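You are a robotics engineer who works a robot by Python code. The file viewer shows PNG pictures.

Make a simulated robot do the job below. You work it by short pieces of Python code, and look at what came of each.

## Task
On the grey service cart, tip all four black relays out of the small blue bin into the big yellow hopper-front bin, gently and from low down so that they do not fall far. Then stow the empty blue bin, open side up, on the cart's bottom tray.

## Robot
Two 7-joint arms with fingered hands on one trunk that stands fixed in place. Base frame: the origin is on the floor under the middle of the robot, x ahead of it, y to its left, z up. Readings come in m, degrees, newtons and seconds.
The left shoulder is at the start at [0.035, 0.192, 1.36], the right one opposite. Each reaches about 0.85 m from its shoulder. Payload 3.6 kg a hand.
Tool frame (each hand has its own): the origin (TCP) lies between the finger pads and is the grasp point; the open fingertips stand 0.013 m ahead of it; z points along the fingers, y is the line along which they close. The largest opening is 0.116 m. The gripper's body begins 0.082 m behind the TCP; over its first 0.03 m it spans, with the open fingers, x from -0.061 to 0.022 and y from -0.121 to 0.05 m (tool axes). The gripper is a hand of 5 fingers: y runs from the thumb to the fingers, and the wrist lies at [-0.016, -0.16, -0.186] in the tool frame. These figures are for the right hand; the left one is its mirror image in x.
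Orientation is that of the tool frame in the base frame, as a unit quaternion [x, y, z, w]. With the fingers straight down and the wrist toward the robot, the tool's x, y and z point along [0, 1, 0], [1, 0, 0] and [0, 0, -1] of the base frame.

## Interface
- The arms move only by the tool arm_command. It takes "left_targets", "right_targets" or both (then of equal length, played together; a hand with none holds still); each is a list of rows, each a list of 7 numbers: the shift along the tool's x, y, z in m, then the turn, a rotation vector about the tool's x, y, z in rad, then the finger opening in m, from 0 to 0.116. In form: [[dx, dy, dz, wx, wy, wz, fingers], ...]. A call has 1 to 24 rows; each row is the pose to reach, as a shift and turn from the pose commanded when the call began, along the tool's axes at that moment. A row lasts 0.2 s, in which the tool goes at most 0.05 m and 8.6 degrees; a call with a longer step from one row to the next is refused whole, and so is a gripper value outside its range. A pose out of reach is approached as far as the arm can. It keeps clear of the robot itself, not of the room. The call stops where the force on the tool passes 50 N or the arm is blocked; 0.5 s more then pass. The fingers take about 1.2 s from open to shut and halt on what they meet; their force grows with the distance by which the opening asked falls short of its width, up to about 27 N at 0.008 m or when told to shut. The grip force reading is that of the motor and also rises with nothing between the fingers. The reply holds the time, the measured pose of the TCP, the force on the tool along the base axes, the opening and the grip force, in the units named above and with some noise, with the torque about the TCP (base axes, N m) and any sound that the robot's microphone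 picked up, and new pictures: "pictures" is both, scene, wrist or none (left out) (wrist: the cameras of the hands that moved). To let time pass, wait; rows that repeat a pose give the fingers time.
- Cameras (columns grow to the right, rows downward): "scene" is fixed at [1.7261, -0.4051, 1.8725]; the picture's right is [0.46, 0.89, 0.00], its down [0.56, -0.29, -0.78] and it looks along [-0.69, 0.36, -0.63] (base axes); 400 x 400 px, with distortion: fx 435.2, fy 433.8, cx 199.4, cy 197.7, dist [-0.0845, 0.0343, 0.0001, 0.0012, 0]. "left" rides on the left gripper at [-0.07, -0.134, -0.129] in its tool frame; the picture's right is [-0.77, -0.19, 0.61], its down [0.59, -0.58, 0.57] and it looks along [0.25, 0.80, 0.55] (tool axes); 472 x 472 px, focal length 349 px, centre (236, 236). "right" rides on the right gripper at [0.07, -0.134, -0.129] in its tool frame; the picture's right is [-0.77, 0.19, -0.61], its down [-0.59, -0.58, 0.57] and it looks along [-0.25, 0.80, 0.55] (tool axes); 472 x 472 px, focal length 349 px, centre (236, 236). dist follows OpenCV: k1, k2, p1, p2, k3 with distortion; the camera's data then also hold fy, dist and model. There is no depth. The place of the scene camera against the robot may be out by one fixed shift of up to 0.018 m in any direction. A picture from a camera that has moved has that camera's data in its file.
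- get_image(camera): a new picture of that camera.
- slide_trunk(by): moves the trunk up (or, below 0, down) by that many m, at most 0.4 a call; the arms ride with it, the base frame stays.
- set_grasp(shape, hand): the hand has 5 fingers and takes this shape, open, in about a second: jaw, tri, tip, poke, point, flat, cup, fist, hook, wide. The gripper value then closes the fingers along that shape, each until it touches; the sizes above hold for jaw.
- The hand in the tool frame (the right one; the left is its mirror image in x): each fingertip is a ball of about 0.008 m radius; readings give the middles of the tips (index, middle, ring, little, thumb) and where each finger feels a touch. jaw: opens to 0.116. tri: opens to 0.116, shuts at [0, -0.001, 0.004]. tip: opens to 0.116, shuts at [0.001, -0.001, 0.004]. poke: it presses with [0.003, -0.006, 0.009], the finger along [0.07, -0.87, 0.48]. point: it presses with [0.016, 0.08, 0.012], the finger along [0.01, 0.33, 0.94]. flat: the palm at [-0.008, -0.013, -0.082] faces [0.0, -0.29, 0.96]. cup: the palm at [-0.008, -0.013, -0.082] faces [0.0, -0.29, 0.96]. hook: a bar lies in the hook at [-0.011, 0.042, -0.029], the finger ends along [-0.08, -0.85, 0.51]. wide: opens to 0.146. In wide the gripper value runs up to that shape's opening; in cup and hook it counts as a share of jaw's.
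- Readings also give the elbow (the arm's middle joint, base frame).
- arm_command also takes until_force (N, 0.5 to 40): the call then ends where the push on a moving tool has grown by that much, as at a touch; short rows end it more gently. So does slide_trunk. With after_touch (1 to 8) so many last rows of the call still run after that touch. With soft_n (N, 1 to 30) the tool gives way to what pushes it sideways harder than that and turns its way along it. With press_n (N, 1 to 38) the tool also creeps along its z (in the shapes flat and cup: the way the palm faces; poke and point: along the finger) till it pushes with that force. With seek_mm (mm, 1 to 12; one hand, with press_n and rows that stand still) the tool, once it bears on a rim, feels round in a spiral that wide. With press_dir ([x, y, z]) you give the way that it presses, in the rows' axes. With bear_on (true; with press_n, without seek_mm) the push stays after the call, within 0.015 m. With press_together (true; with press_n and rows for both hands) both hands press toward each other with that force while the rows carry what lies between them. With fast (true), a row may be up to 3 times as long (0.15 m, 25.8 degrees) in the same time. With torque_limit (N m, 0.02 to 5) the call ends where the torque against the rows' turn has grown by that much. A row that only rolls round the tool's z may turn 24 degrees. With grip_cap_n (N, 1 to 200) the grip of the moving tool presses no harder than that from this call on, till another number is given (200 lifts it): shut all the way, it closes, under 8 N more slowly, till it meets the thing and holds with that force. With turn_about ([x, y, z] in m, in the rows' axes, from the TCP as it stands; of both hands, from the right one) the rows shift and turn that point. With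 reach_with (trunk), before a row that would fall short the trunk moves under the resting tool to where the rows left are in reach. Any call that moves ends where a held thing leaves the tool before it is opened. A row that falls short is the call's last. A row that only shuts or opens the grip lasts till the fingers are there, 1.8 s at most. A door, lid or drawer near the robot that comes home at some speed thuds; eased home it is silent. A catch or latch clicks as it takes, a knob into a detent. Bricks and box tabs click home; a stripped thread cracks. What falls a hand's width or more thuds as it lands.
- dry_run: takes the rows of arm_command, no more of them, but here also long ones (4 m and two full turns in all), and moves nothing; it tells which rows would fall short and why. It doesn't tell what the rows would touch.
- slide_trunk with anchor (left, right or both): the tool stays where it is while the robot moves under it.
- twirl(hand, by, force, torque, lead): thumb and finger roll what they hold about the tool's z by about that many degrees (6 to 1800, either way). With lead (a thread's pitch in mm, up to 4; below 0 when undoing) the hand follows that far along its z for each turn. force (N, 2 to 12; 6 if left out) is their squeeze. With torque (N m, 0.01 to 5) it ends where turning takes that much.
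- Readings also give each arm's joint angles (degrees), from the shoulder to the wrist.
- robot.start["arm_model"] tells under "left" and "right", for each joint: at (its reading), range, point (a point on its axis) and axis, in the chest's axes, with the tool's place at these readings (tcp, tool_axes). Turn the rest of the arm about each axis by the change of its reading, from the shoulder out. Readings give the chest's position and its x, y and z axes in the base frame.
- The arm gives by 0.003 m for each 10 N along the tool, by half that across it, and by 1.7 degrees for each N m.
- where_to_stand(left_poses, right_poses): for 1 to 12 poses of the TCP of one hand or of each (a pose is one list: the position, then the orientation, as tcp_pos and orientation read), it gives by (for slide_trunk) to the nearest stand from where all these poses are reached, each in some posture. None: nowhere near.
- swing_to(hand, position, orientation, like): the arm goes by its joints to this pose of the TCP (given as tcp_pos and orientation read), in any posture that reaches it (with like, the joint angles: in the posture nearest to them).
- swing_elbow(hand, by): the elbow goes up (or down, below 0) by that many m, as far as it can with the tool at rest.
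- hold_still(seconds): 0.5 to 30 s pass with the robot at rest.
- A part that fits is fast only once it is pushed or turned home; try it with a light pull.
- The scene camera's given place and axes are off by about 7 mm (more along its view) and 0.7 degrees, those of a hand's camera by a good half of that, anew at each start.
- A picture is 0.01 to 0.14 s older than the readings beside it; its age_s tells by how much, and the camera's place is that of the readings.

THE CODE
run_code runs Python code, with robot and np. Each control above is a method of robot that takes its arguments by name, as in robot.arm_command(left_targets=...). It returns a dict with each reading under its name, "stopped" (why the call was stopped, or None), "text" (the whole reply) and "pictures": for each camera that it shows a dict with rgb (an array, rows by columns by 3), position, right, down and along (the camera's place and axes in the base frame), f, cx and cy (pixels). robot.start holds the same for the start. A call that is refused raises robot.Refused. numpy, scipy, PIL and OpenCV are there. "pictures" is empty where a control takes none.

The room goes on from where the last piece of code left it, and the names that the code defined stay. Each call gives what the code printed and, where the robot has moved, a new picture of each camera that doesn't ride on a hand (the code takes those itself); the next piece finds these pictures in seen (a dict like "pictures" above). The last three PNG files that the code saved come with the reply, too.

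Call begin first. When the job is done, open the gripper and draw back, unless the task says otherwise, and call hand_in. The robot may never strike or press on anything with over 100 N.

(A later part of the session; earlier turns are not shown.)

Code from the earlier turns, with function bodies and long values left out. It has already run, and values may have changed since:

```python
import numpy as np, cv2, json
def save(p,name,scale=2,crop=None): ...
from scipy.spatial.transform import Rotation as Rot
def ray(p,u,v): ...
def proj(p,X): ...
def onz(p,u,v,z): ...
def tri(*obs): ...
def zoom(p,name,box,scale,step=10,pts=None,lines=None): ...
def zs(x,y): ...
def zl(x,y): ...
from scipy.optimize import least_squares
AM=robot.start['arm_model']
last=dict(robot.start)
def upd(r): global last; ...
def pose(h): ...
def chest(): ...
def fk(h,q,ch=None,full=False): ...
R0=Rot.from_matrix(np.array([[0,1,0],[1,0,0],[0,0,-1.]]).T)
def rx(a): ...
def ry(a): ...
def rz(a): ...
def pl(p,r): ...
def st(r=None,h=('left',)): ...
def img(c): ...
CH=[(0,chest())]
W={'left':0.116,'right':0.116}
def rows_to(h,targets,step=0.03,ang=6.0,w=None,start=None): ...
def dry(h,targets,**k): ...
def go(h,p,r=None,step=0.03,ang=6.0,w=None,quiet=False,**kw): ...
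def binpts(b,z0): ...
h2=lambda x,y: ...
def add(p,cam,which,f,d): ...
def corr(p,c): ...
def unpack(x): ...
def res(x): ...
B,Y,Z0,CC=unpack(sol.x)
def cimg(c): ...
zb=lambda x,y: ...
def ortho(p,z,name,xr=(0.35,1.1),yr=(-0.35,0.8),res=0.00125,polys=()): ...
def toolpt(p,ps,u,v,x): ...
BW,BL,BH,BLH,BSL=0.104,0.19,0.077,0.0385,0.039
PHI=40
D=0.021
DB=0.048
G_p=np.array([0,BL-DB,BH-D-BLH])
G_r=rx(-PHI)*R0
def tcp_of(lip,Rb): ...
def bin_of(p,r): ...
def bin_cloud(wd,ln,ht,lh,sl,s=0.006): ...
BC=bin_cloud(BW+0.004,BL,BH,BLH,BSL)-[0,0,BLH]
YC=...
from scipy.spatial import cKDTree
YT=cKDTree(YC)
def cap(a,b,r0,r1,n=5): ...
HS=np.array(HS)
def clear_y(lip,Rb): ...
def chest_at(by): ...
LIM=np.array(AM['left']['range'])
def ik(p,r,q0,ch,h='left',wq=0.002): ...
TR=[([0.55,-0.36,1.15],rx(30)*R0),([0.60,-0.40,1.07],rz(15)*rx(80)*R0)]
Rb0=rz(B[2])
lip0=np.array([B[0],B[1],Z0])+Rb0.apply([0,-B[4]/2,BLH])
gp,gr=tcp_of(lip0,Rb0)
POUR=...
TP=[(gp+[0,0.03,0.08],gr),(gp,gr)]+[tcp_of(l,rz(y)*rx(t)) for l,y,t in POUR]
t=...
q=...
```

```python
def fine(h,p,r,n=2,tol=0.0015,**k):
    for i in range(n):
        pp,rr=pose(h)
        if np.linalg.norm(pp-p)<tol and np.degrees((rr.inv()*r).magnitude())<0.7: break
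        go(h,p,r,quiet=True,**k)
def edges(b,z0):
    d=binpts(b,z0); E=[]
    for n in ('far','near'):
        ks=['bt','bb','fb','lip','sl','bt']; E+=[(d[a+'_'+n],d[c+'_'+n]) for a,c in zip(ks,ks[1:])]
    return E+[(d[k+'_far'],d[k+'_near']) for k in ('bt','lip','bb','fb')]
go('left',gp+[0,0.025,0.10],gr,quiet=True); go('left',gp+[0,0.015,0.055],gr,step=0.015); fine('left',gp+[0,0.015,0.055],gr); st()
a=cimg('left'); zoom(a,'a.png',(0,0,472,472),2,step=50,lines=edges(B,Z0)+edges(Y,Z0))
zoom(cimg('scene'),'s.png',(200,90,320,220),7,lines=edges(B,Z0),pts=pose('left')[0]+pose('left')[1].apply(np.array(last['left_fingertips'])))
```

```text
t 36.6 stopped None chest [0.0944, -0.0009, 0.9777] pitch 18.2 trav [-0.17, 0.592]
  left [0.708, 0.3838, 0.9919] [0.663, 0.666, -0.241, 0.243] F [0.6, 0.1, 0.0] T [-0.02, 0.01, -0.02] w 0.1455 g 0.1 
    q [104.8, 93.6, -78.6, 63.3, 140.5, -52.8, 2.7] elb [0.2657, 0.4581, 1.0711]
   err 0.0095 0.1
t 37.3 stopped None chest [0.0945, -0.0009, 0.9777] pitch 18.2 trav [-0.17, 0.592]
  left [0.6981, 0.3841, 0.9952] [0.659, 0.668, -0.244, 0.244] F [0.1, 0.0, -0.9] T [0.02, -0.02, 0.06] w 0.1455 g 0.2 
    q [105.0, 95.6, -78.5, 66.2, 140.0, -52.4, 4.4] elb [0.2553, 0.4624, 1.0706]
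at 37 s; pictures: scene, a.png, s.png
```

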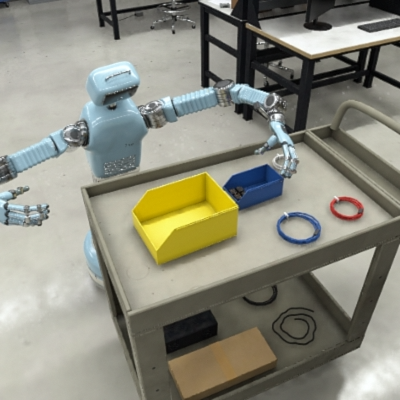

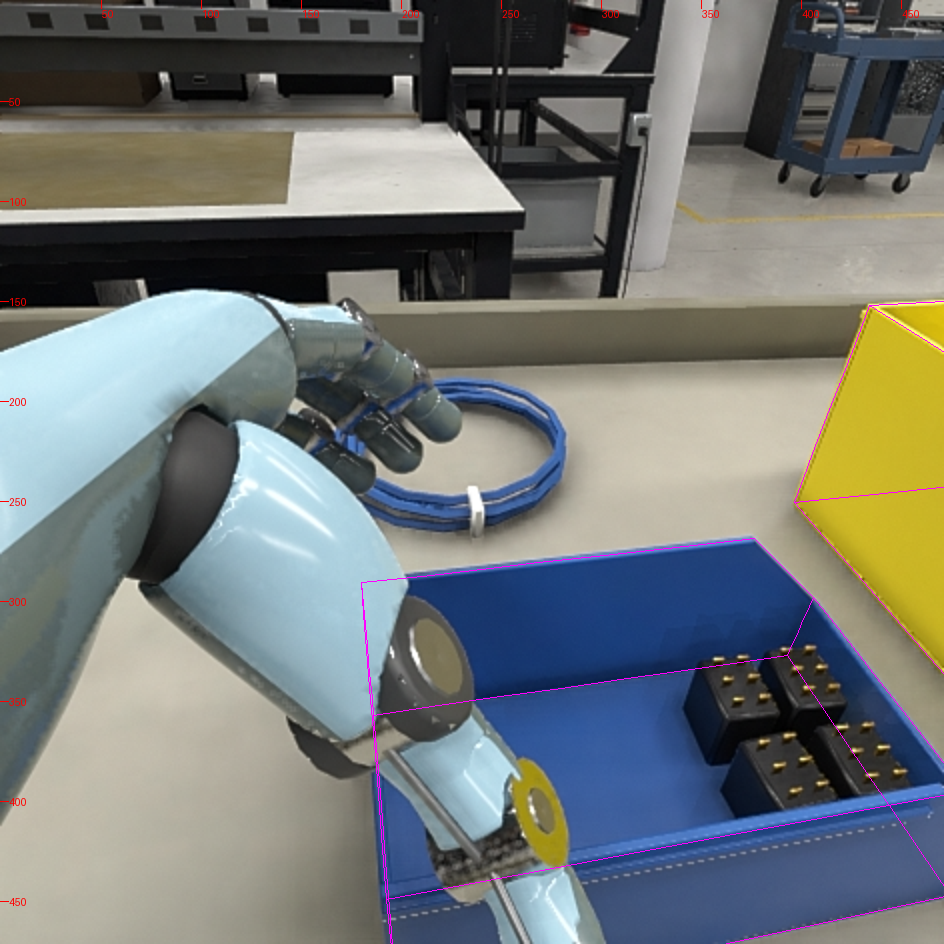

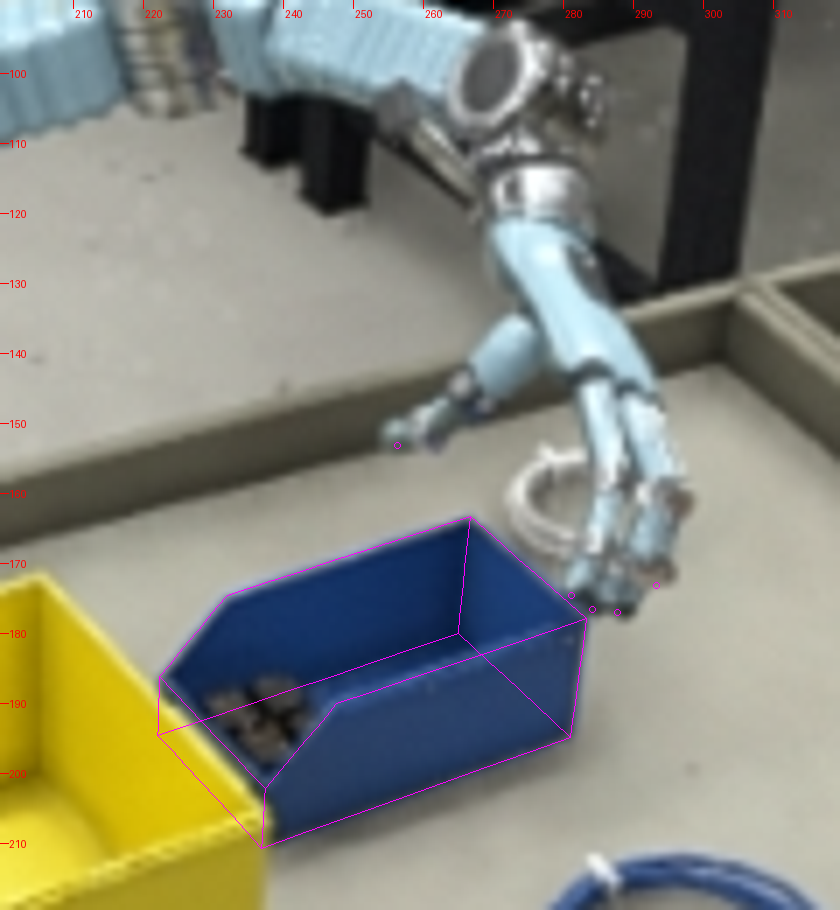

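```python
r=go('left',gp,gr,step=0.01,until_force=4)
if not r['stopped']:
    fine('left',gp,gr,until_force=4); st()
    r=upd(robot.arm_command(left_targets=[[0,0,0,0,0,0,0.118]])); st(); print(r['left_fingertips'])
    print([l for l in r['text'].split('\n') if 'touch' in l])
a=cimg('left'); zoom(a,'a.png',(0,0,472,472),2,step=50,lines=edges(B,Z0))
zoom(cimg('scene'),'s.png',(200,100,320,220),7)
```

```text
t 40.8 stopped None chest [0.0942, -0.0009, 0.9777] pitch 18.2 trav [-0.17, 0.592]
  left [0.6989, 0.3684, 0.939] [0.663, 0.666, -0.241, 0.241] F [-1.2, 0.5, 0.5] T [0.04, 0.01, 0.03] w 0.1456 g 0.0 
    q [97.1, 96.6, -78.1, 73.4, 143.4, -43.2, 0.8] elb [0.2515, 0.4677, 1.0568]
   err 0.0016 0.2
t 41.3 stopped None chest [0.0942, -0.0009, 0.9777] pitch 18.2 trav [-0.17, 0.592]
  left [0.6992, 0.3686, 0.9414] [0.663, 0.666, -0.241, 0.241] F [0.0, 0.4, 0.1] T [0.03, -0.03, 0.0] w 0.1456 g 0.0 
    q [97.2, 96.5, -78.1, 73.4, 143.2, -43.3, 0.9] elb [0.2515, 0.4677, 1.0568]
t 42.8 stopped None chest [0.0943, -0.0008, 0.9777] pitch 18.2 trav [-0.17, 0.592]
  left [0.6996, 0.3691, 0.9419] [0.661, 0.669, -0.239, 0.243] F [0.9, 0.1, 1.2] T [0.03, -0.03, 0.04] w 0.1165 g 3.1 
    q [97.3, 96.8, -78.3, 73.9, 142.7, -42.7, 1.7] elb [0.2514, 0.4678, 1.0613]
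[[-0.0079, 0.0639, 0.0048], [0.0099, 0.0647, 0.0038], [0.0278, 0.0661, 0.0], [0.0442, 0.0646, -0.0185], [0.0005, -0.062, 0.0048]]
['left_touch: [-, -, -, [0.0411, 0.0592, -0.0152], -]']
at 43 s; pictures: scene, a.png, s.png
```

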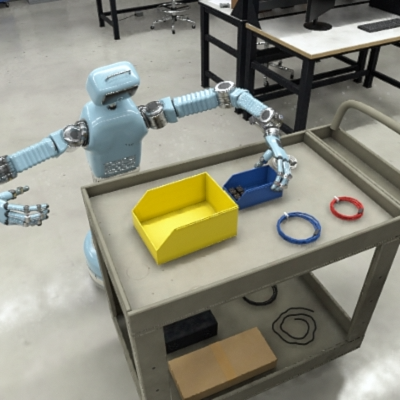

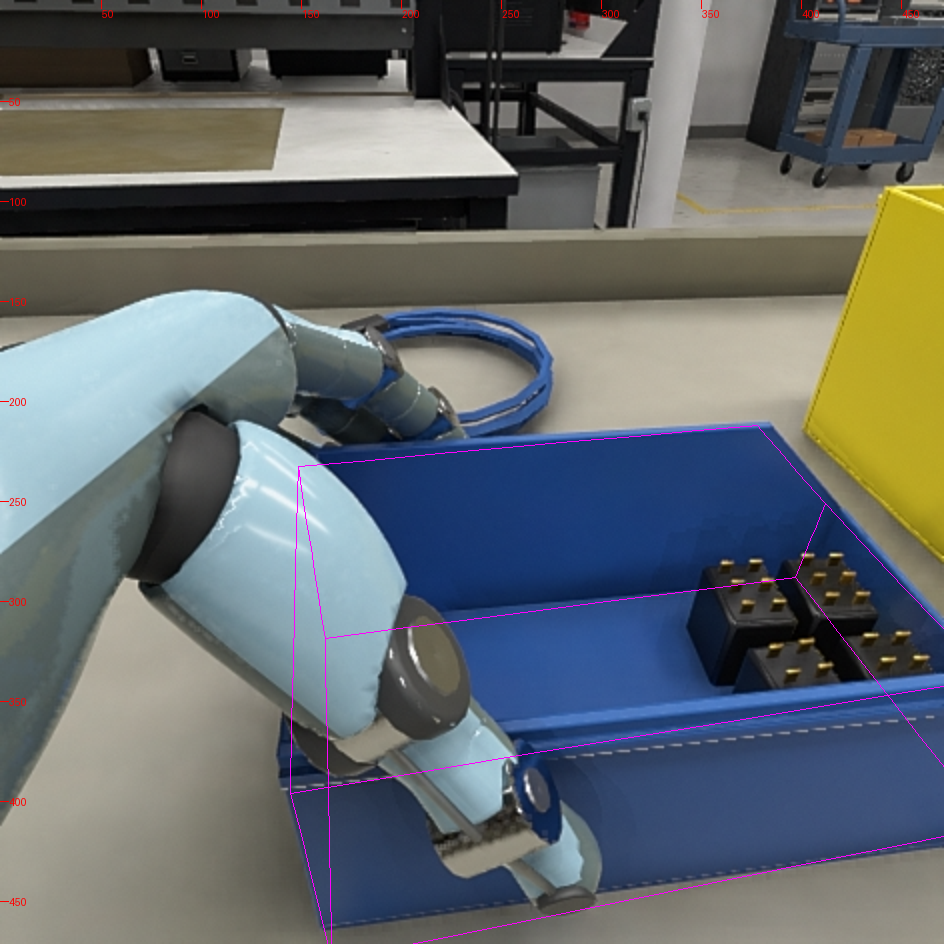

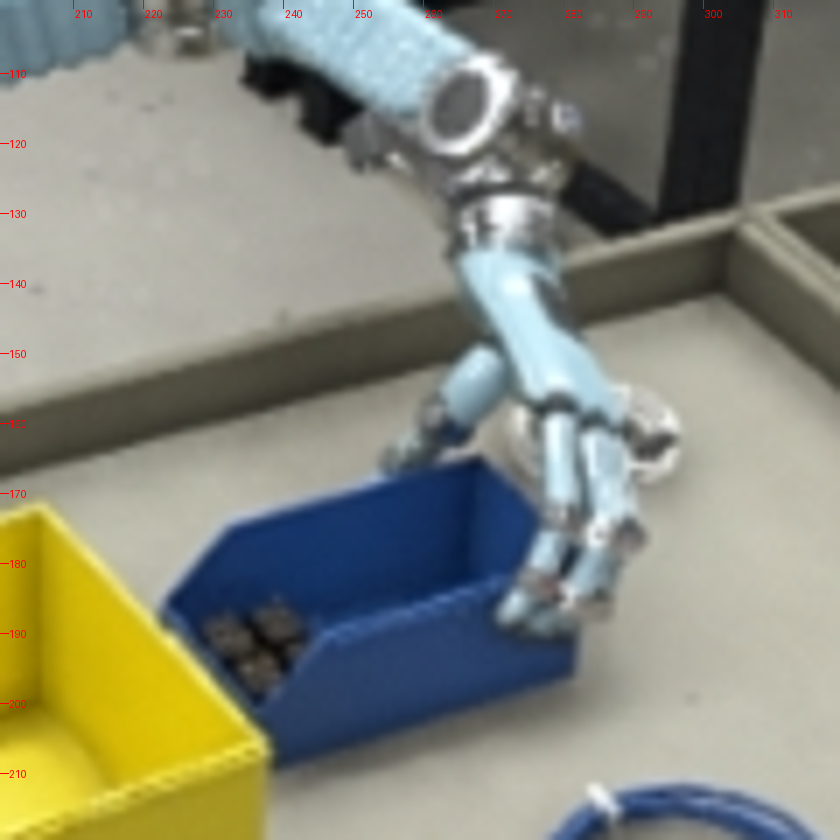

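```python
def touch(r): print([l for l in r['text'].split('\n') if 'touch' in l or 'sound' in l]); print(last['left_fingertips'])
r=upd(robot.arm_command(left_targets=[[0,0,0,0,0,0,0.085]]*3)); W['left']=0.085; st(); touch(r)
a=cimg('left'); GA=(a,pose('left')); zoom(a,'a.png',(0,0,472,472),2,step=50,lines=edges(B,Z0))
zoom(cimg('scene'),'s.png',(200,100,320,220),7,lines=edges(B,Z0))
```

```text
t 43.8 stopped None chest [0.0942, -0.0009, 0.9777] pitch 18.2 trav [-0.17, 0.592]
  left [0.6995, 0.3686, 0.9417] [0.661, 0.669, -0.239, 0.242] F [-1.2, 0.6, 0.9] T [0.05, -0.01, -0.01] w 0.1023 g 26.4 
    q [97.3, 96.7, -78.3, 73.9, 142.6, -42.7, 1.8] elb [0.2514, 0.4678, 1.0613]
['left_touch: [[-0.008, 0.0539, 0.0053], [0.0093, 0.0551, 0.0039], [0.0289, 0.0557, 0.0001], [0.042, 0.0577, -0.0156], [0.0002, -0.0509, 0.0039]]']
[[-0.0082, 0.0599, 0.0052], [0.0092, 0.0599, 0.0038], [0.0264, 0.062, -0.0001], [0.044, 0.0617, -0.016], [0.0001, -0.0567, 0.0037]]
at 44 s; pictures: scene, a.png, s.png
```

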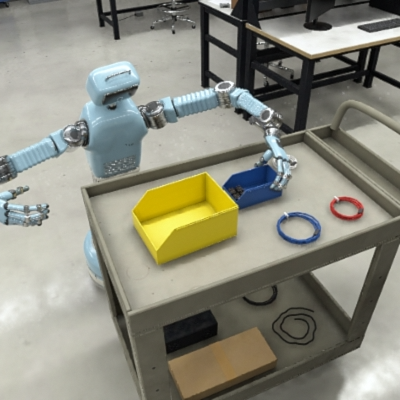

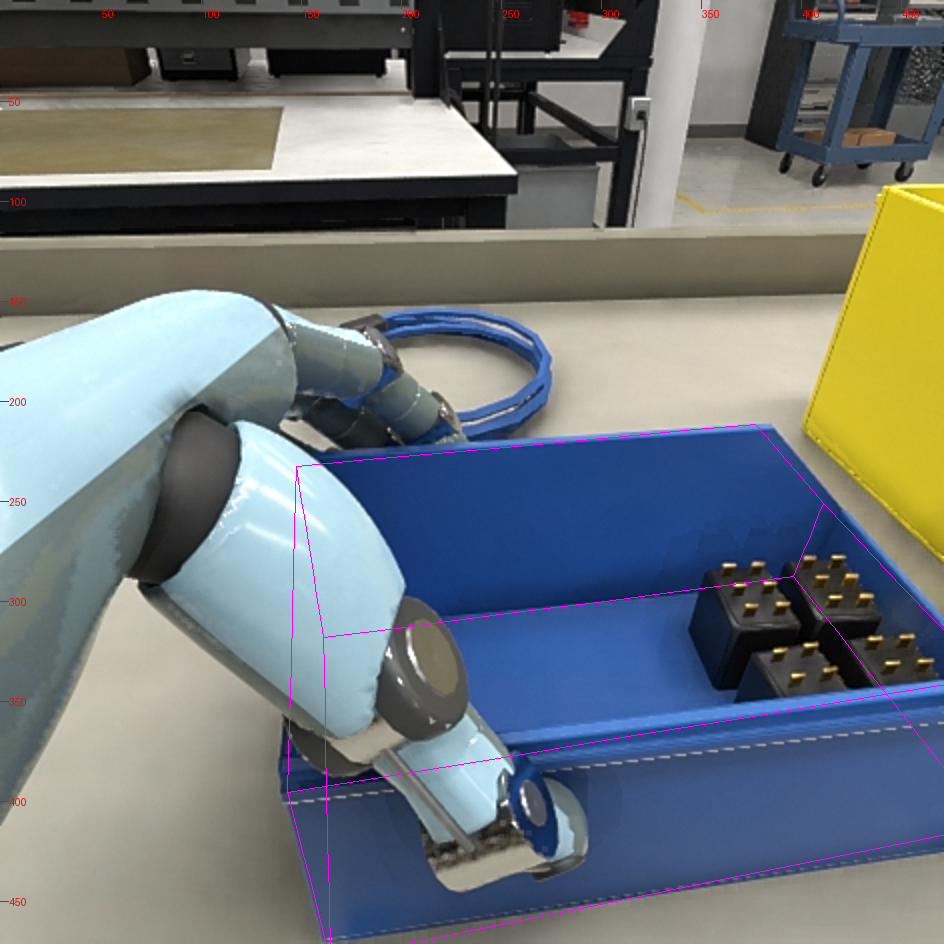

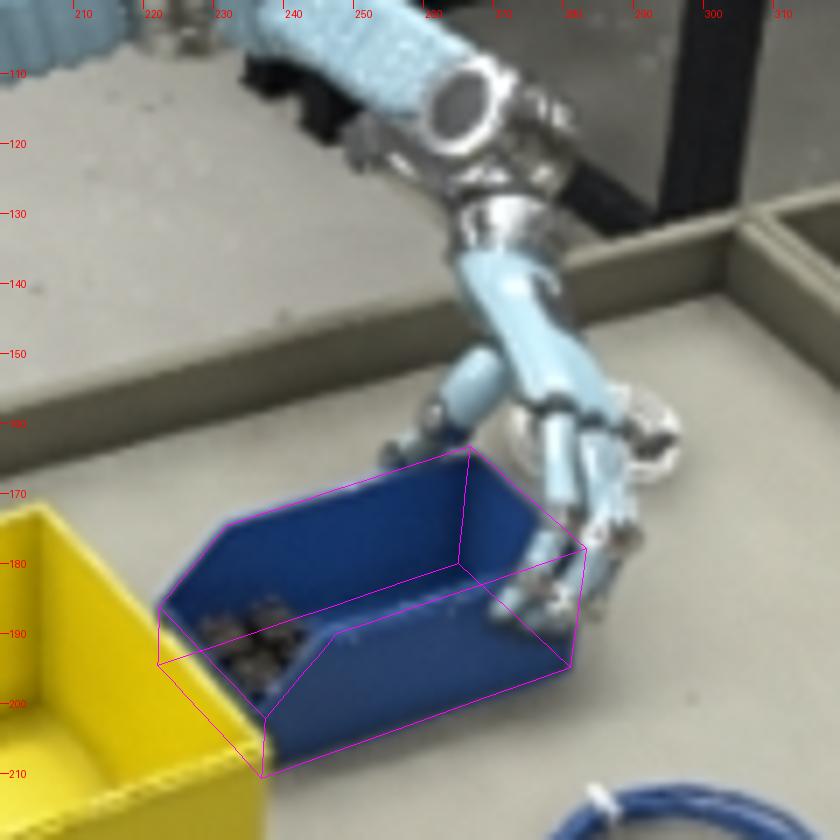

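```python
p,rr=pose('left'); r=go('left',p+[0,0,0.03],rr,step=0.006); touch(r)
r=upd(robot.hold_still(seconds=1.5)); st()
a=cimg('left'); GB=(a,pose('left')); zoom(a,'a.png',(0,0,472,472),2,step=50)
zoom(cimg('scene'),'s.png',(200,100,320,220),7)
```

```text
t 46.2 stopped None chest [0.094, -0.0006, 0.9807] pitch 18.1 trav [-0.17, 0.592]
  left [0.6989, 0.3687, 0.9714] [0.661, 0.669, -0.239, 0.244] F [1.0, 0.6, -1.7] T [0.17, -0.01, 0.0] w 0.102 g 26.8 
    q [102.3, 96.9, -79.6, 72.4, 140.5, -46.2, 4.6] elb [0.2476, 0.4651, 1.0686]
   err 0.0007 0.2
['left_touch: [[-0.0076, 0.0543, 0.0049], [0.0103, 0.0551, 0.0032], [0.0277, 0.0562, 0.0001], [0.0411, 0.0572, -0.0165], [0.0003, -0.0513, 0.004]]']
[[-0.0082, 0.0599, 0.0052], [0.0092, 0.0599, 0.0038], [0.0264, 0.062, -0.0001], [0.0441, 0.0621, -0.017], [-0.0004, -0.0569, 0.0037]]
t 47.7 stopped None chest [0.0964, -0.0004, 0.9797] pitch 18.2 trav [-0.17, 0.592]
  left [0.6989, 0.3692, 0.9716] [0.661, 0.669, -0.239, 0.243] F [0.0, 0.6, -1.7] T [0.17, -0.02, 0.02] w 0.102 g 27.0 
    q [102.4, 97.2, -79.6, 72.7, 140.5, -46.1, 4.6] elb [0.2499, 0.4666, 1.0726]
at 48 s; pictures: scene, a.png, s.png
```

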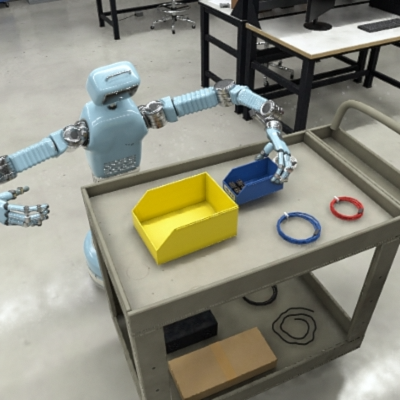

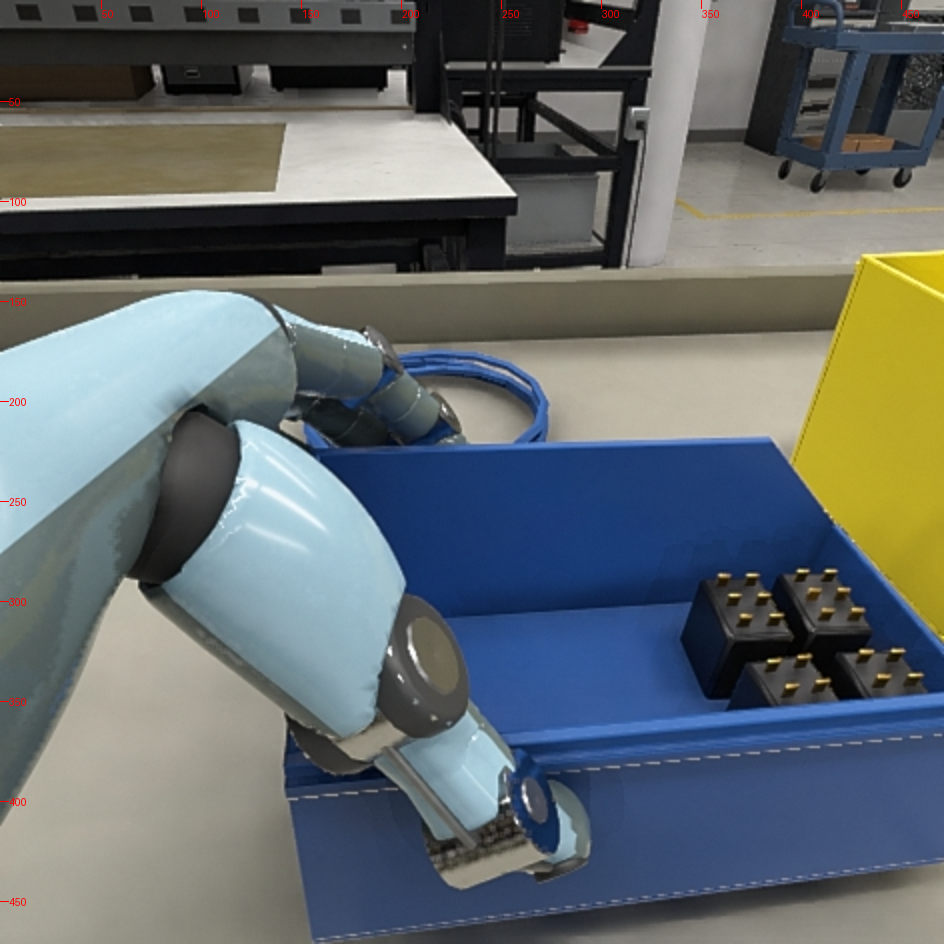

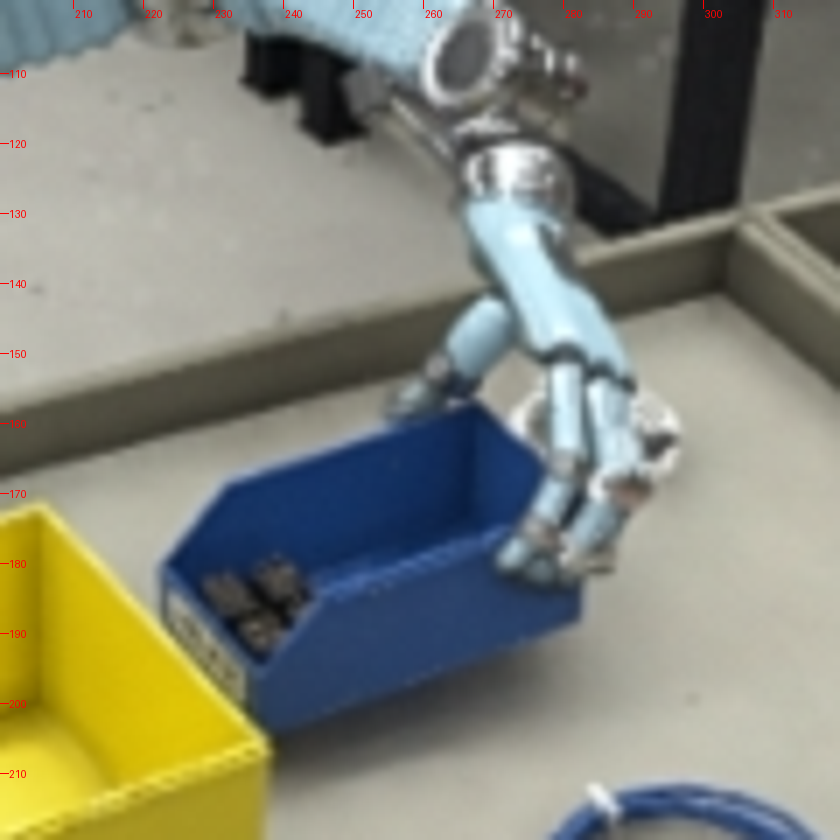

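```python
p,rr=pose('left'); r=go('left',[0.70,0.369,1.09],rr,step=0.012); touch(r)
r=upd(robot.hold_still(seconds=1.0))
a=cimg('left'); s_=cimg('scene'); r_=cimg('right'); GC=(a,s_,r_,pose('left'))
def bedges():
    lip,Rb=bin_of(*pose('left'))
    E=edges([0,BL/2,0,BW,BL,BH,BLH,BSL],-BLH)
    return [(lip+Rb.apply(a),lip+Rb.apply(b)) for a,b in E]
zoom(a,'a.png',(0,0,472,472),2,step=50,lines=bedges())
zoom(s_,'s.png',(210,100,310,200),9,lines=bedges())
zoom(r_,'r.png',(0,220,140,360),6,lines=bedges())
```

```text
t 50.9 stopped None chest [0.1164, 0.0004, 0.9766] pitch 19.7 trav [-0.17, 0.592]
  left [0.6981, 0.3697, 1.0896] [0.66, 0.669, -0.24, 0.243] F [0.6, -0.1, -3.1] T [0.19, 0.01, 0.04] w 0.1017 g 27.0 
    q [122.6, 95.6, -79.6, 63.7, 130.2, -63.6, 15.1] elb [0.2541, 0.4537, 1.101]
   err 0.0021 0.2
['left_touch: [[-0.008, 0.0537, 0.0049], [0.0099, 0.055, 0.0039], [0.0283, 0.0566, -0.0004], [0.0415, 0.0564, -0.0154], [-0.0011, -0.0512, 0.0034]]']
[[-0.0082, 0.0599, 0.0052], [0.0092, 0.0599, 0.0038], [0.0281, 0.0614, 0.0007], [0.0448, 0.0616, -0.0179], [0.0, -0.0552, 0.004]]
at 52 s; pictures: scene, a.png, s.png, r.png
```

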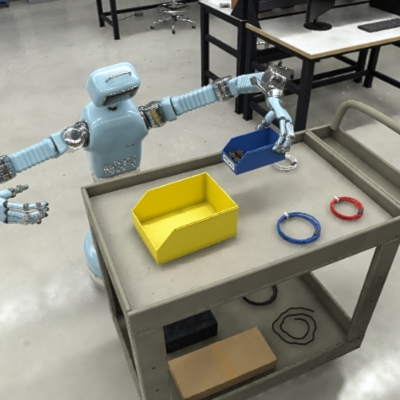

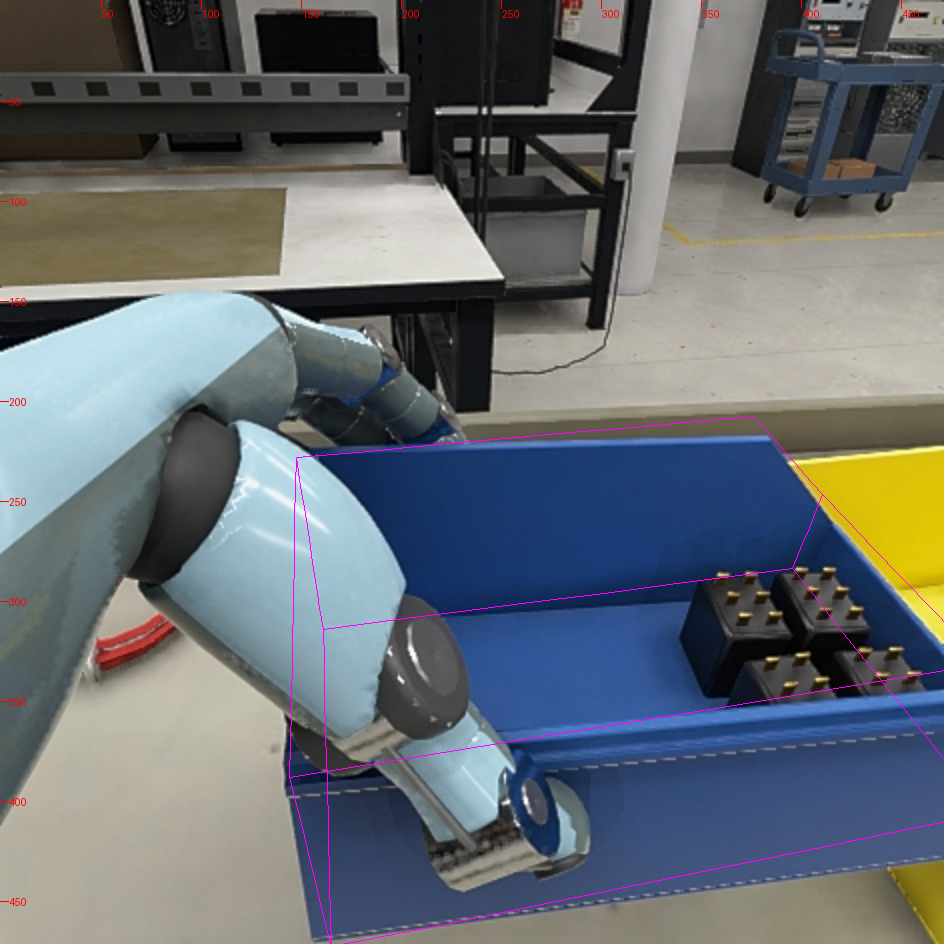

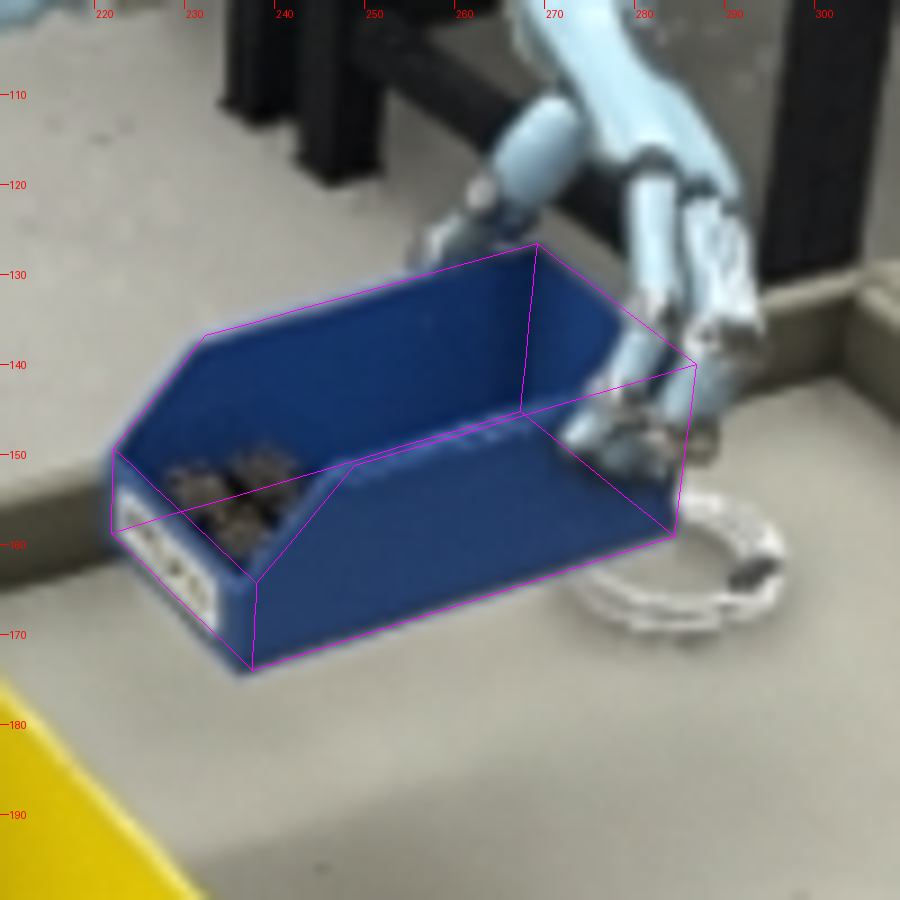

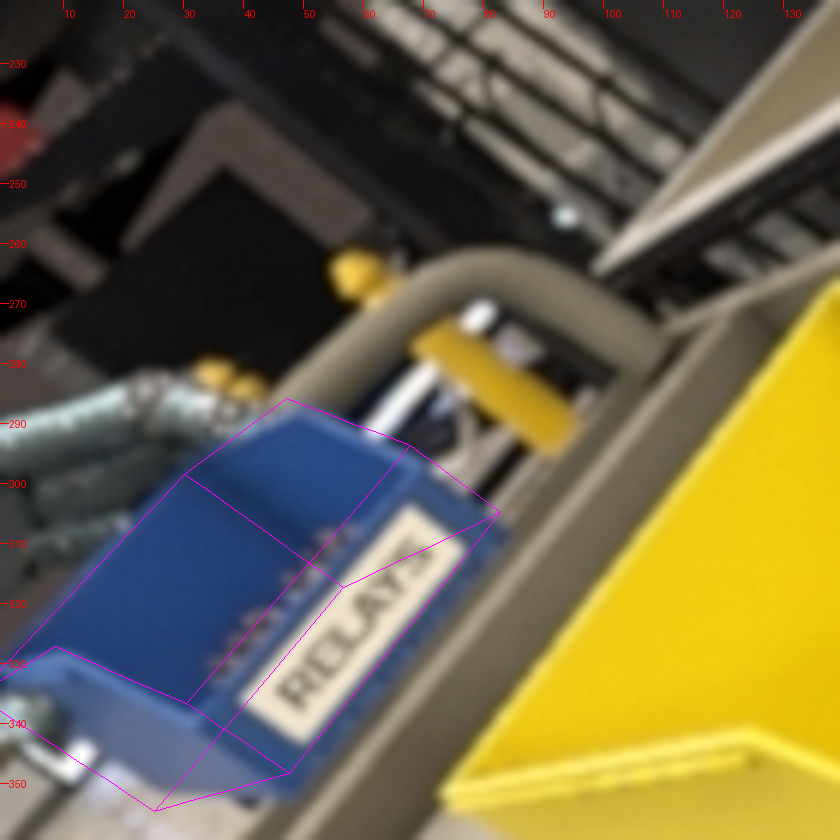

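```python
BP=binpts([0,BL/2,0,BW,BL,BH,BLH,BSL],-BLH)
def fitbin(ob,lip,Rb):
    def f(x):
        o=[]
        for p,k,uv in ob: o+=list(proj(p,lip+x[:3]+(Rb*Rot.from_rotvec(x[3:])).apply(BP[k]))[0]-uv)
        return np.r_[o,x[:3]/0.02,x[3:]/0.2]
    s=least_squares(f,np.zeros(6),loss='soft_l1'); print('dx',s.x[:3],'drot',np.degrees(s.x[3:]),'rms',s.fun.std())
    return lip+s.x[:3],Rb*Rot.from_rotvec(s.x[3:])
a,s_,r_,ps=GC
z9=lambda x,y:(210+x/9-.5,100+y/9-.5); z6=lambda x,y:(x/6-.5,220+y/6-.5)
ob=[(a,'sl_far',h2(771,435)),(a,'lip_far',h2(836,524)),(a,'bb_near',h2(312,940)),(a,'bt_near',h2(285,780)),
(s_,'fb_far',z9(240,679)),(s_,'lip_far',z9(244,590)),(s_,'lip_near',z9(103,456)),(s_,'sl_near',z9(195,338)),(s_,'sl_far',z9(337,470)),(s_,'bb_far',z9(677,538)),
(r_,'sl_far',z6(300,412)),(r_,'lip_far',z6(424,460)),(r_,'fb_far',z6(510,535)),(r_,'lip_near',z6(190,725)),(r_,'sl_near',z6(62,655))]
lip,Rb=fitbin(ob,*bin_of(*ps))
G_r=Rb.inv()*ps[1]; G_p=Rb.inv().apply(ps[0]-lip); print(G_p,(G_r*R0.inv()).as_euler('xyz',degrees=True))
def gob(l,y,t,step=0.015,ang=4,**k): 
    r=go('left',*tcp_of(l,rz(y)*rx(t)),step=step,ang=ang,**k)
    lip,Rb=bin_of(*pose('left')); print('   lip',lip,'eul',Rb.as_euler('xyz',degrees=True).round(1),'clear',clear_y(lip,Rb)[::2]); return r
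def look(n=''):
    a=cimg('left'); s_=cimg('scene'); r_=cimg('right')
    save(a,'a.png'); zoom(s_,'s.png',(110,90,270,270),5,lines=None); zoom(r_,'r.png',(0,170,280,420),3,step=20)
    return a,s_,r_
gob([0.72,0.17,1.07],-3,5); gob([0.745,0.08,1.065],-10,18); r=gob([0.76,0.045,1.02],-15,45,ang=3); touch(r)
_=look()
```

```text
dx [-0.007   0.0004 -0.0073] drot [ 2.2392 -1.5181 -2.6172] rms 1.1771815768744553
[0.0011 0.1426 0.0191] [-42.2043   1.5684   2.5875]
t 55.6 stopped None chest [0.118, 0.0013, 0.9781] pitch 19.7 trav [-0.17, 0.592]
  left [0.7058, 0.307, 1.0973] [0.685, 0.662, -0.228, 0.203] F [2.8, 2.7, -4.3] T [0.05, 0.08, -0.2] w 0.1011 g 26.9 
    q [126.5, 91.5, -79.2, 69.4, 122.8, -64.3, 22.6] elb [0.2676, 0.4425, 1.1152]
   err 0.0233 2.7
   lip [0.6921 0.1683 1.0617] eul [ 6.7  0.1 -5.1] clear (np.float64(0.15), np.float64(0.017))
t 60.4 stopped stopped in row 9 (left hand): the arm was blocked; the commanded pose is now the measured one chest [0.216, 0.0009, 0.9757] pitch 25.6 trav [-0.17, 0.592]
  left [0.834, 0.2752, 1.1421] [0.652, 0.708, -0.101, 0.252] F [-2.5, -0.6, -2.2] T [0.19, -0.04, 0.16] w 0.1011 g 26.7 
    q [142.2, 91.2, -84.4, 81.2, 98.8, -54.1, 44.0] elb [0.2502, 0.4324, 1.1429]
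   err 0.0952 19.0
   lip [0.854  0.1417 1.0922] eul [ 13.  -11.7   4.6] clear (np.float64(0.148), np.float64(0.036))
t 66.0 stopped stopped in row 13 (left hand): the arm was blocked; the commanded pose is now the measured one chest [0.0865, -0.0002, 0.9798] pitch 17.7 trav [-0.172, 0.59]
  left [0.6979, 0.0905, 1.1259] [0.807, 0.589, 0.036, -0.017] F [4.8, -1.0, 2.7] T [0.08, 0.56, -0.17] w 0.101 g 27.2 
    q [146.3, 61.5, -94.9, 72.9, 101.0, -65.7, 25.5] elb [0.3384, 0.3146, 1.2017]
   err 0.0944 6.0
   lip [0.6673 0.0125 1.0089] eul [ 46.7  -0.  -20.7] clear (np.float64(0.101), np.float64(0.001))
['left_touch: [[-0.0088, 0.0542, 0.0051], [0.0093, 0.0529, 0.0031], [0.0264, 0.0557, 0.0001], [0.0396, 0.0557, -0.0183], [-0.0014, -0.0515, 0.0039]]']
[[-0.0094, 0.0588, 0.0045], [0.0087, 0.0598, 0.0028], [0.0275, 0.0612, -0.0001], [0.0431, 0.0627, -0.0176], [0.0, -0.0552, 0.004]]
at 66 s; pictures: scene, a.png, s.png, r.png
```

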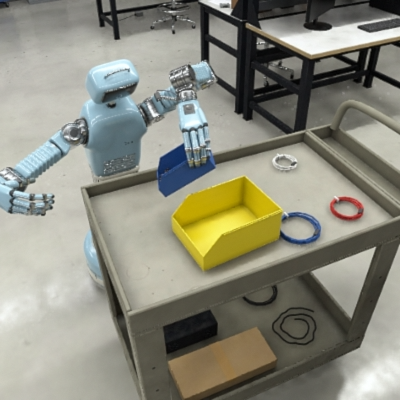

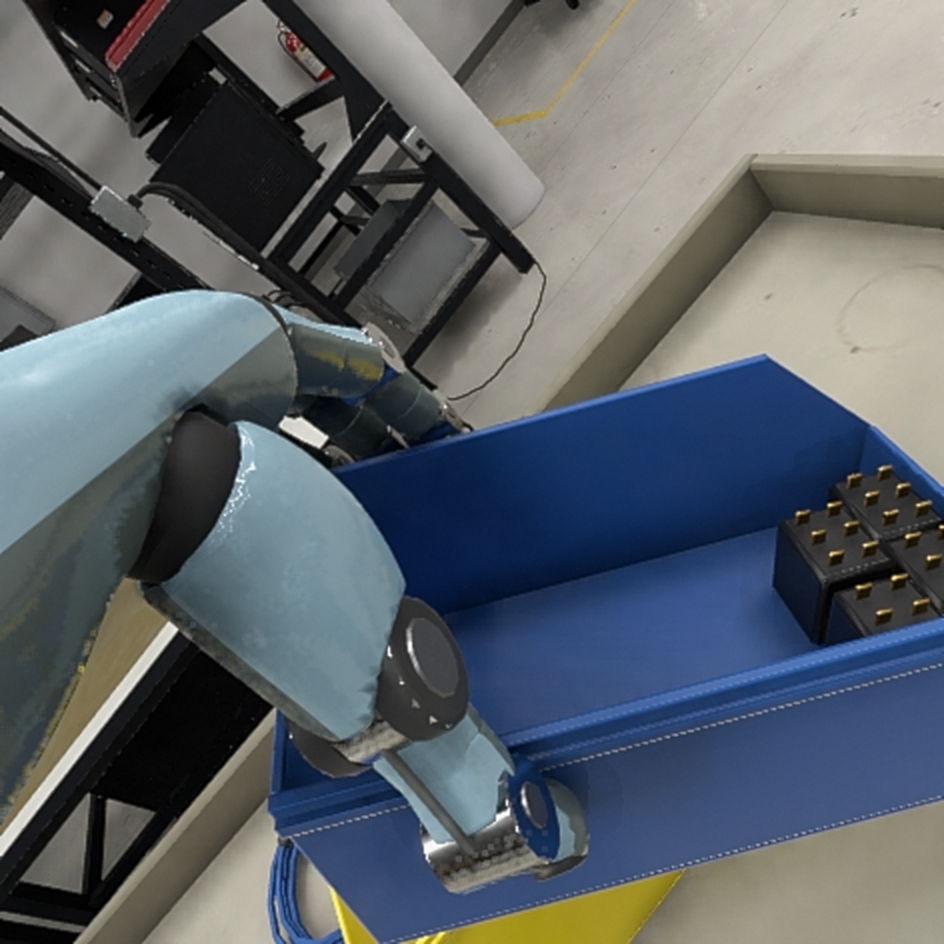

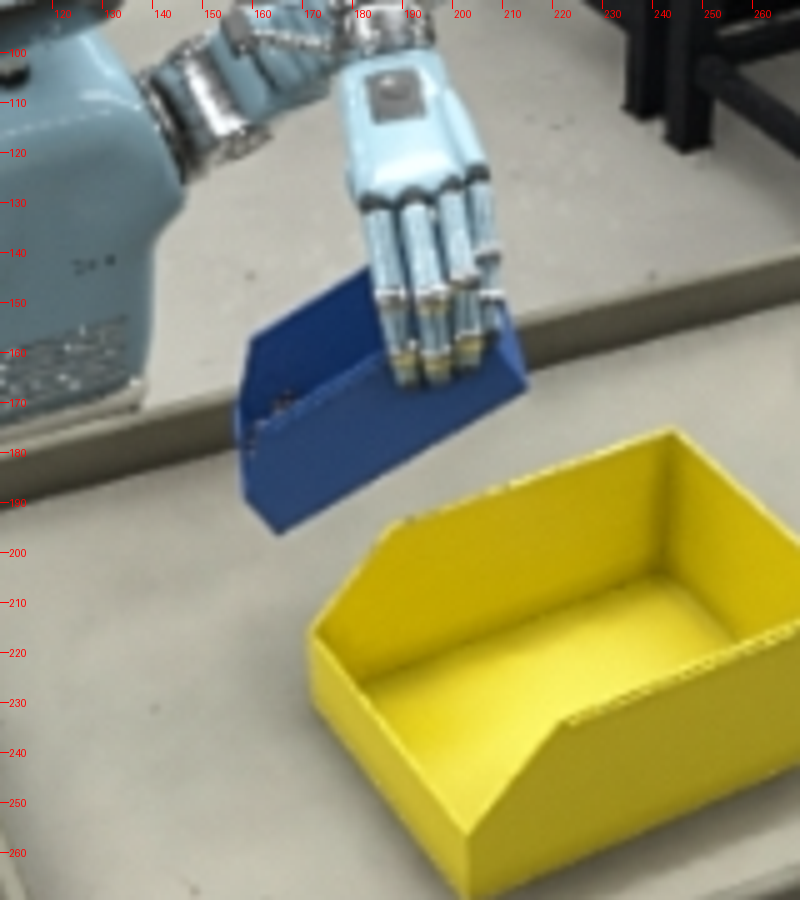

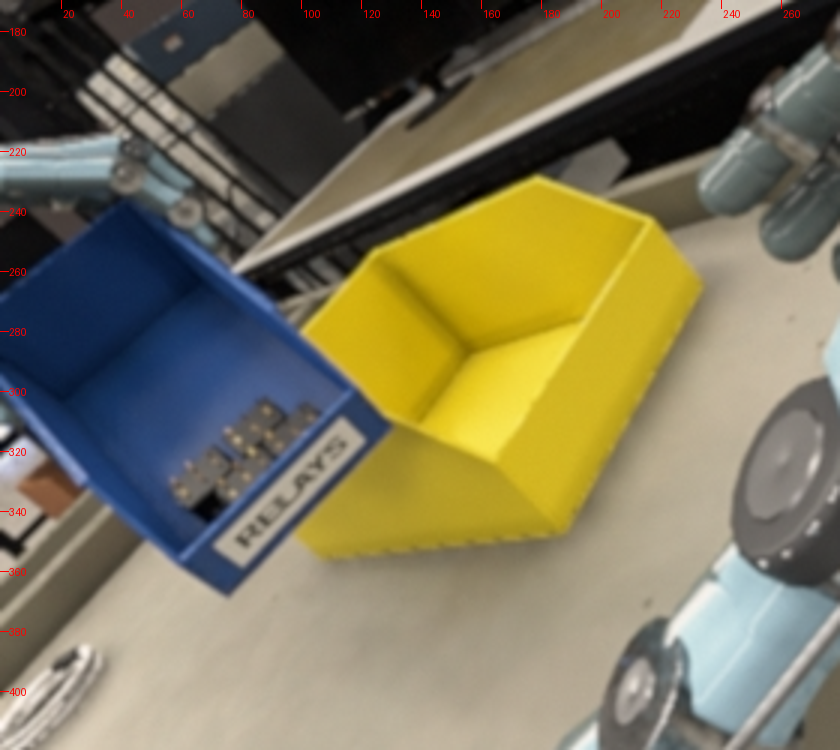

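```python
print(r['text'])
for i in range(5):
    r=upd(robot.hold_still(seconds=0.5)); st(h=('left','right'))
a,s_,r_=look()
zoom(s_,'s.png',(140,130,330,290),6,lines=edges(Y,Z0))
```

```text
time_s: 66.0
left_tcp_pos: [0.6979, 0.0905, 1.1259]
left_orientation: [0.807, 0.589, 0.036, -0.017]
left_contact_force: [4.8, -1.0, 2.7]
left_ft_torque: [0.08, 0.56, -0.17]
left_width: 0.101
left_gripper_force: 27.2
left_shape: wide
left_fingertips: [[-0.0094, 0.0588, 0.0045], [0.0087, 0.0598, 0.0028], [0.0275, 0.0612, -0.0001], [0.0431, 0.0627, -0.0176], [0.0, -0.0552, 0.004]]
left_touch: [[-0.0088, 0.0542, 0.0051], [0.0093, 0.0529, 0.0031], [0.0264, 0.0557, 0.0001], [0.0396, 0.0557, -0.0183], [-0.0014, -0.0515, 0.0039]]
left_joint angles: [146.3, 61.5, -94.9, 72.9, 101.0, -65.7, 25.5]
left_elbow: [0.3384, 0.3146, 1.2017]
right_tcp_pos: [0.5975, -0.3733, 1.0809]
right_orientation: [0.485, 0.627, 0.387, -0.472]
right_contact_force: [4.7, -2.2, 1.0]
right_ft_torque: [-0.03, 0.04, 0.57]
right_width: 0.1156
right_gripper_force: 0.0
right_shape: jaw
right_fingertips: [[0.0089, 0.0654, 0.0055], [-0.01, 0.0656, 0.0034], [-0.0274, 0.0659, 0.0005], [-0.0441, 0.066, -0.0205], [-0.0003, -0.067, 0.0044]]
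right_joint angles: [60.3, 70.9, 22.3, 58.2, -64.5, 91.9, -152.2]
right_elbow: [0.2893, -0.4556, 0.9444]
left joints allow a turn about the tool's z of: [30.0, -60.0]
trunk travel left (down, up): [-0.172, 0.59]
chest position: [0.0865, -0.0002, 0.9798]
chest axes: [[0.9528, 0.0, -0.3037], [0.0002, 1.0, 0.0008], [0.3037, -0.0009, 0.9528]]
stops so far: 2
stopped in row 13 (left hand): the arm was blocked; the commanded pose is now the measured one
t 66.5 stopped None chest [0.192, -0.0014, 0.9831] pitch 23.7 trav [-0.172, 0.59]
  left [0.8234, 0.1525, 1.1288] [0.747, 0.663, -0.002, 0.033] F [1.4, 8.5, 1.6] T [-0.39, 0.06, -0.14] w 0.1011 g 27.1 
    q [151.0, 68.0, -95.5, 71.7, 97.3, -66.2, 32.5] elb [0.3126, 0.3399, 1.2104]
  right [0.6905, -0.3854, 1.0538] [0.507, 0.573, 0.381, -0.519] F [-1.8, -2.6, 1.3] T [-0.06, 0.04, -0.18] w 0.1156 g 0.1 
    q [54.8, 74.9, 24.5, 61.6, -58.7, 89.0, -146.5] elb [0.2707, -0.4698, 0.9488]
t 67.0 stopped None chest [0.248, -0.0027, 0.9774] pitch 26.5 trav [-0.172, 0.59]
  left [0.788, 0.117, 1.1216] [0.777, 0.629, 0.018, 0.002] F [-5.1, -0.8, -1.0] T [0.17, -0.42, 0.07] w 0.1012 g 27.6 
    q [158.6, 76.1, -91.1, 93.0, 94.1, -74.3, 40.9] elb [0.2834, 0.3682, 1.2125]
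  right [0.6679, -0.371, 1.0468] [0.51, 0.596, 0.352, -0.51] F [-3.9, 1.0, -0.1] T [-0.09, -0.01, -0.37] w 0.1156 g 0.0 
    q [42.6, 72.5, 43.0, 79.3, -59.2, 93.0, -138.0] elb [0.2443, -0.4793, 0.9117]
t 67.7 stopped None chest [0.1283, -0.0001, 0.9805] pitch 20.1 trav [-0.172, 0.59]
  left [0.6475, 0.1044, 1.1761] [0.788, 0.613, 0.036, 0.044] F [2.9, -2.1, -0.5] T [0.26, 0.36, -0.08] w 0.1013 g 26.8 
    q [157.5, 75.0, -91.1, 92.3, 97.6, -71.7, 40.4] elb [0.2719, 0.37, 1.2143]
  right [0.5491, -0.3821, 1.0935] [0.495, 0.619, 0.398, -0.461] F [3.3, -0.3, 0.3] T [0.02, 0.01, 0.4] w 0.1156 g 0.0 
    q [43.8, 70.3, 45.8, 77.8, -63.8, 94.0, -139.4] elb [0.2433, -0.4727, 0.9089]
t 68.2 stopped None chest [0.1368, 0.0, 0.98] pitch 20.6 trav [-0.172, 0.59]
  left [0.7757, 0.1131, 1.1093] [0.785, 0.619, 0.003, -0.007] F [0.7, 3.4, -1.1] T [-0.31, 0.08, -0.04] w 0.1013 g 27.3 
    q [144.9, 60.7, -93.0, 66.1, 100.3, -66.8, 25.1] elb [0.3478, 0.3068, 1.1937]
  right [0.6627, -0.3751, 1.0546] [0.5, 0.599, 0.371, -0.504] F [0.4, 0.9, -2.9] T [0.25, 0.03, 0.0] w 0.1156 g 0.1 
    q [62.9, 72.5, 16.4, 54.4, -62.0, 90.7, -152.3] elb [0.2988, -0.4538, 0.9525]
t 68.8 stopped None chest [0.2643, -0.0005, 0.9767] pitch 26.9 trav [-0.172, 0.59]
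  left [0.8285, 0.1405, 1.1179] [0.757, 0.653, 0.009, 0.007] F [-5.5, 2.6, -1.8] T [-0.04, -0.52, 0.16] w 0.1014 g 27.0 
    q [156.8, 74.9, -91.3, 87.8, 93.2, -73.8, 39.9] elb [0.2972, 0.3644, 1.2139]
  right [0.7083, -0.3671, 1.0262] [0.527, 0.578, 0.333, -0.527] F [-4.1, 2.2, -1.0] T [0.09, -0.06, -0.42] w 0.1156 g 0.1 
    q [42.9, 74.2, 37.4, 76.4, -58.8, 91.0, -139.2] elb [0.2584, -0.4782, 0.922]
at 69 s; pictures: scene, a.png, r.png, s.png
```

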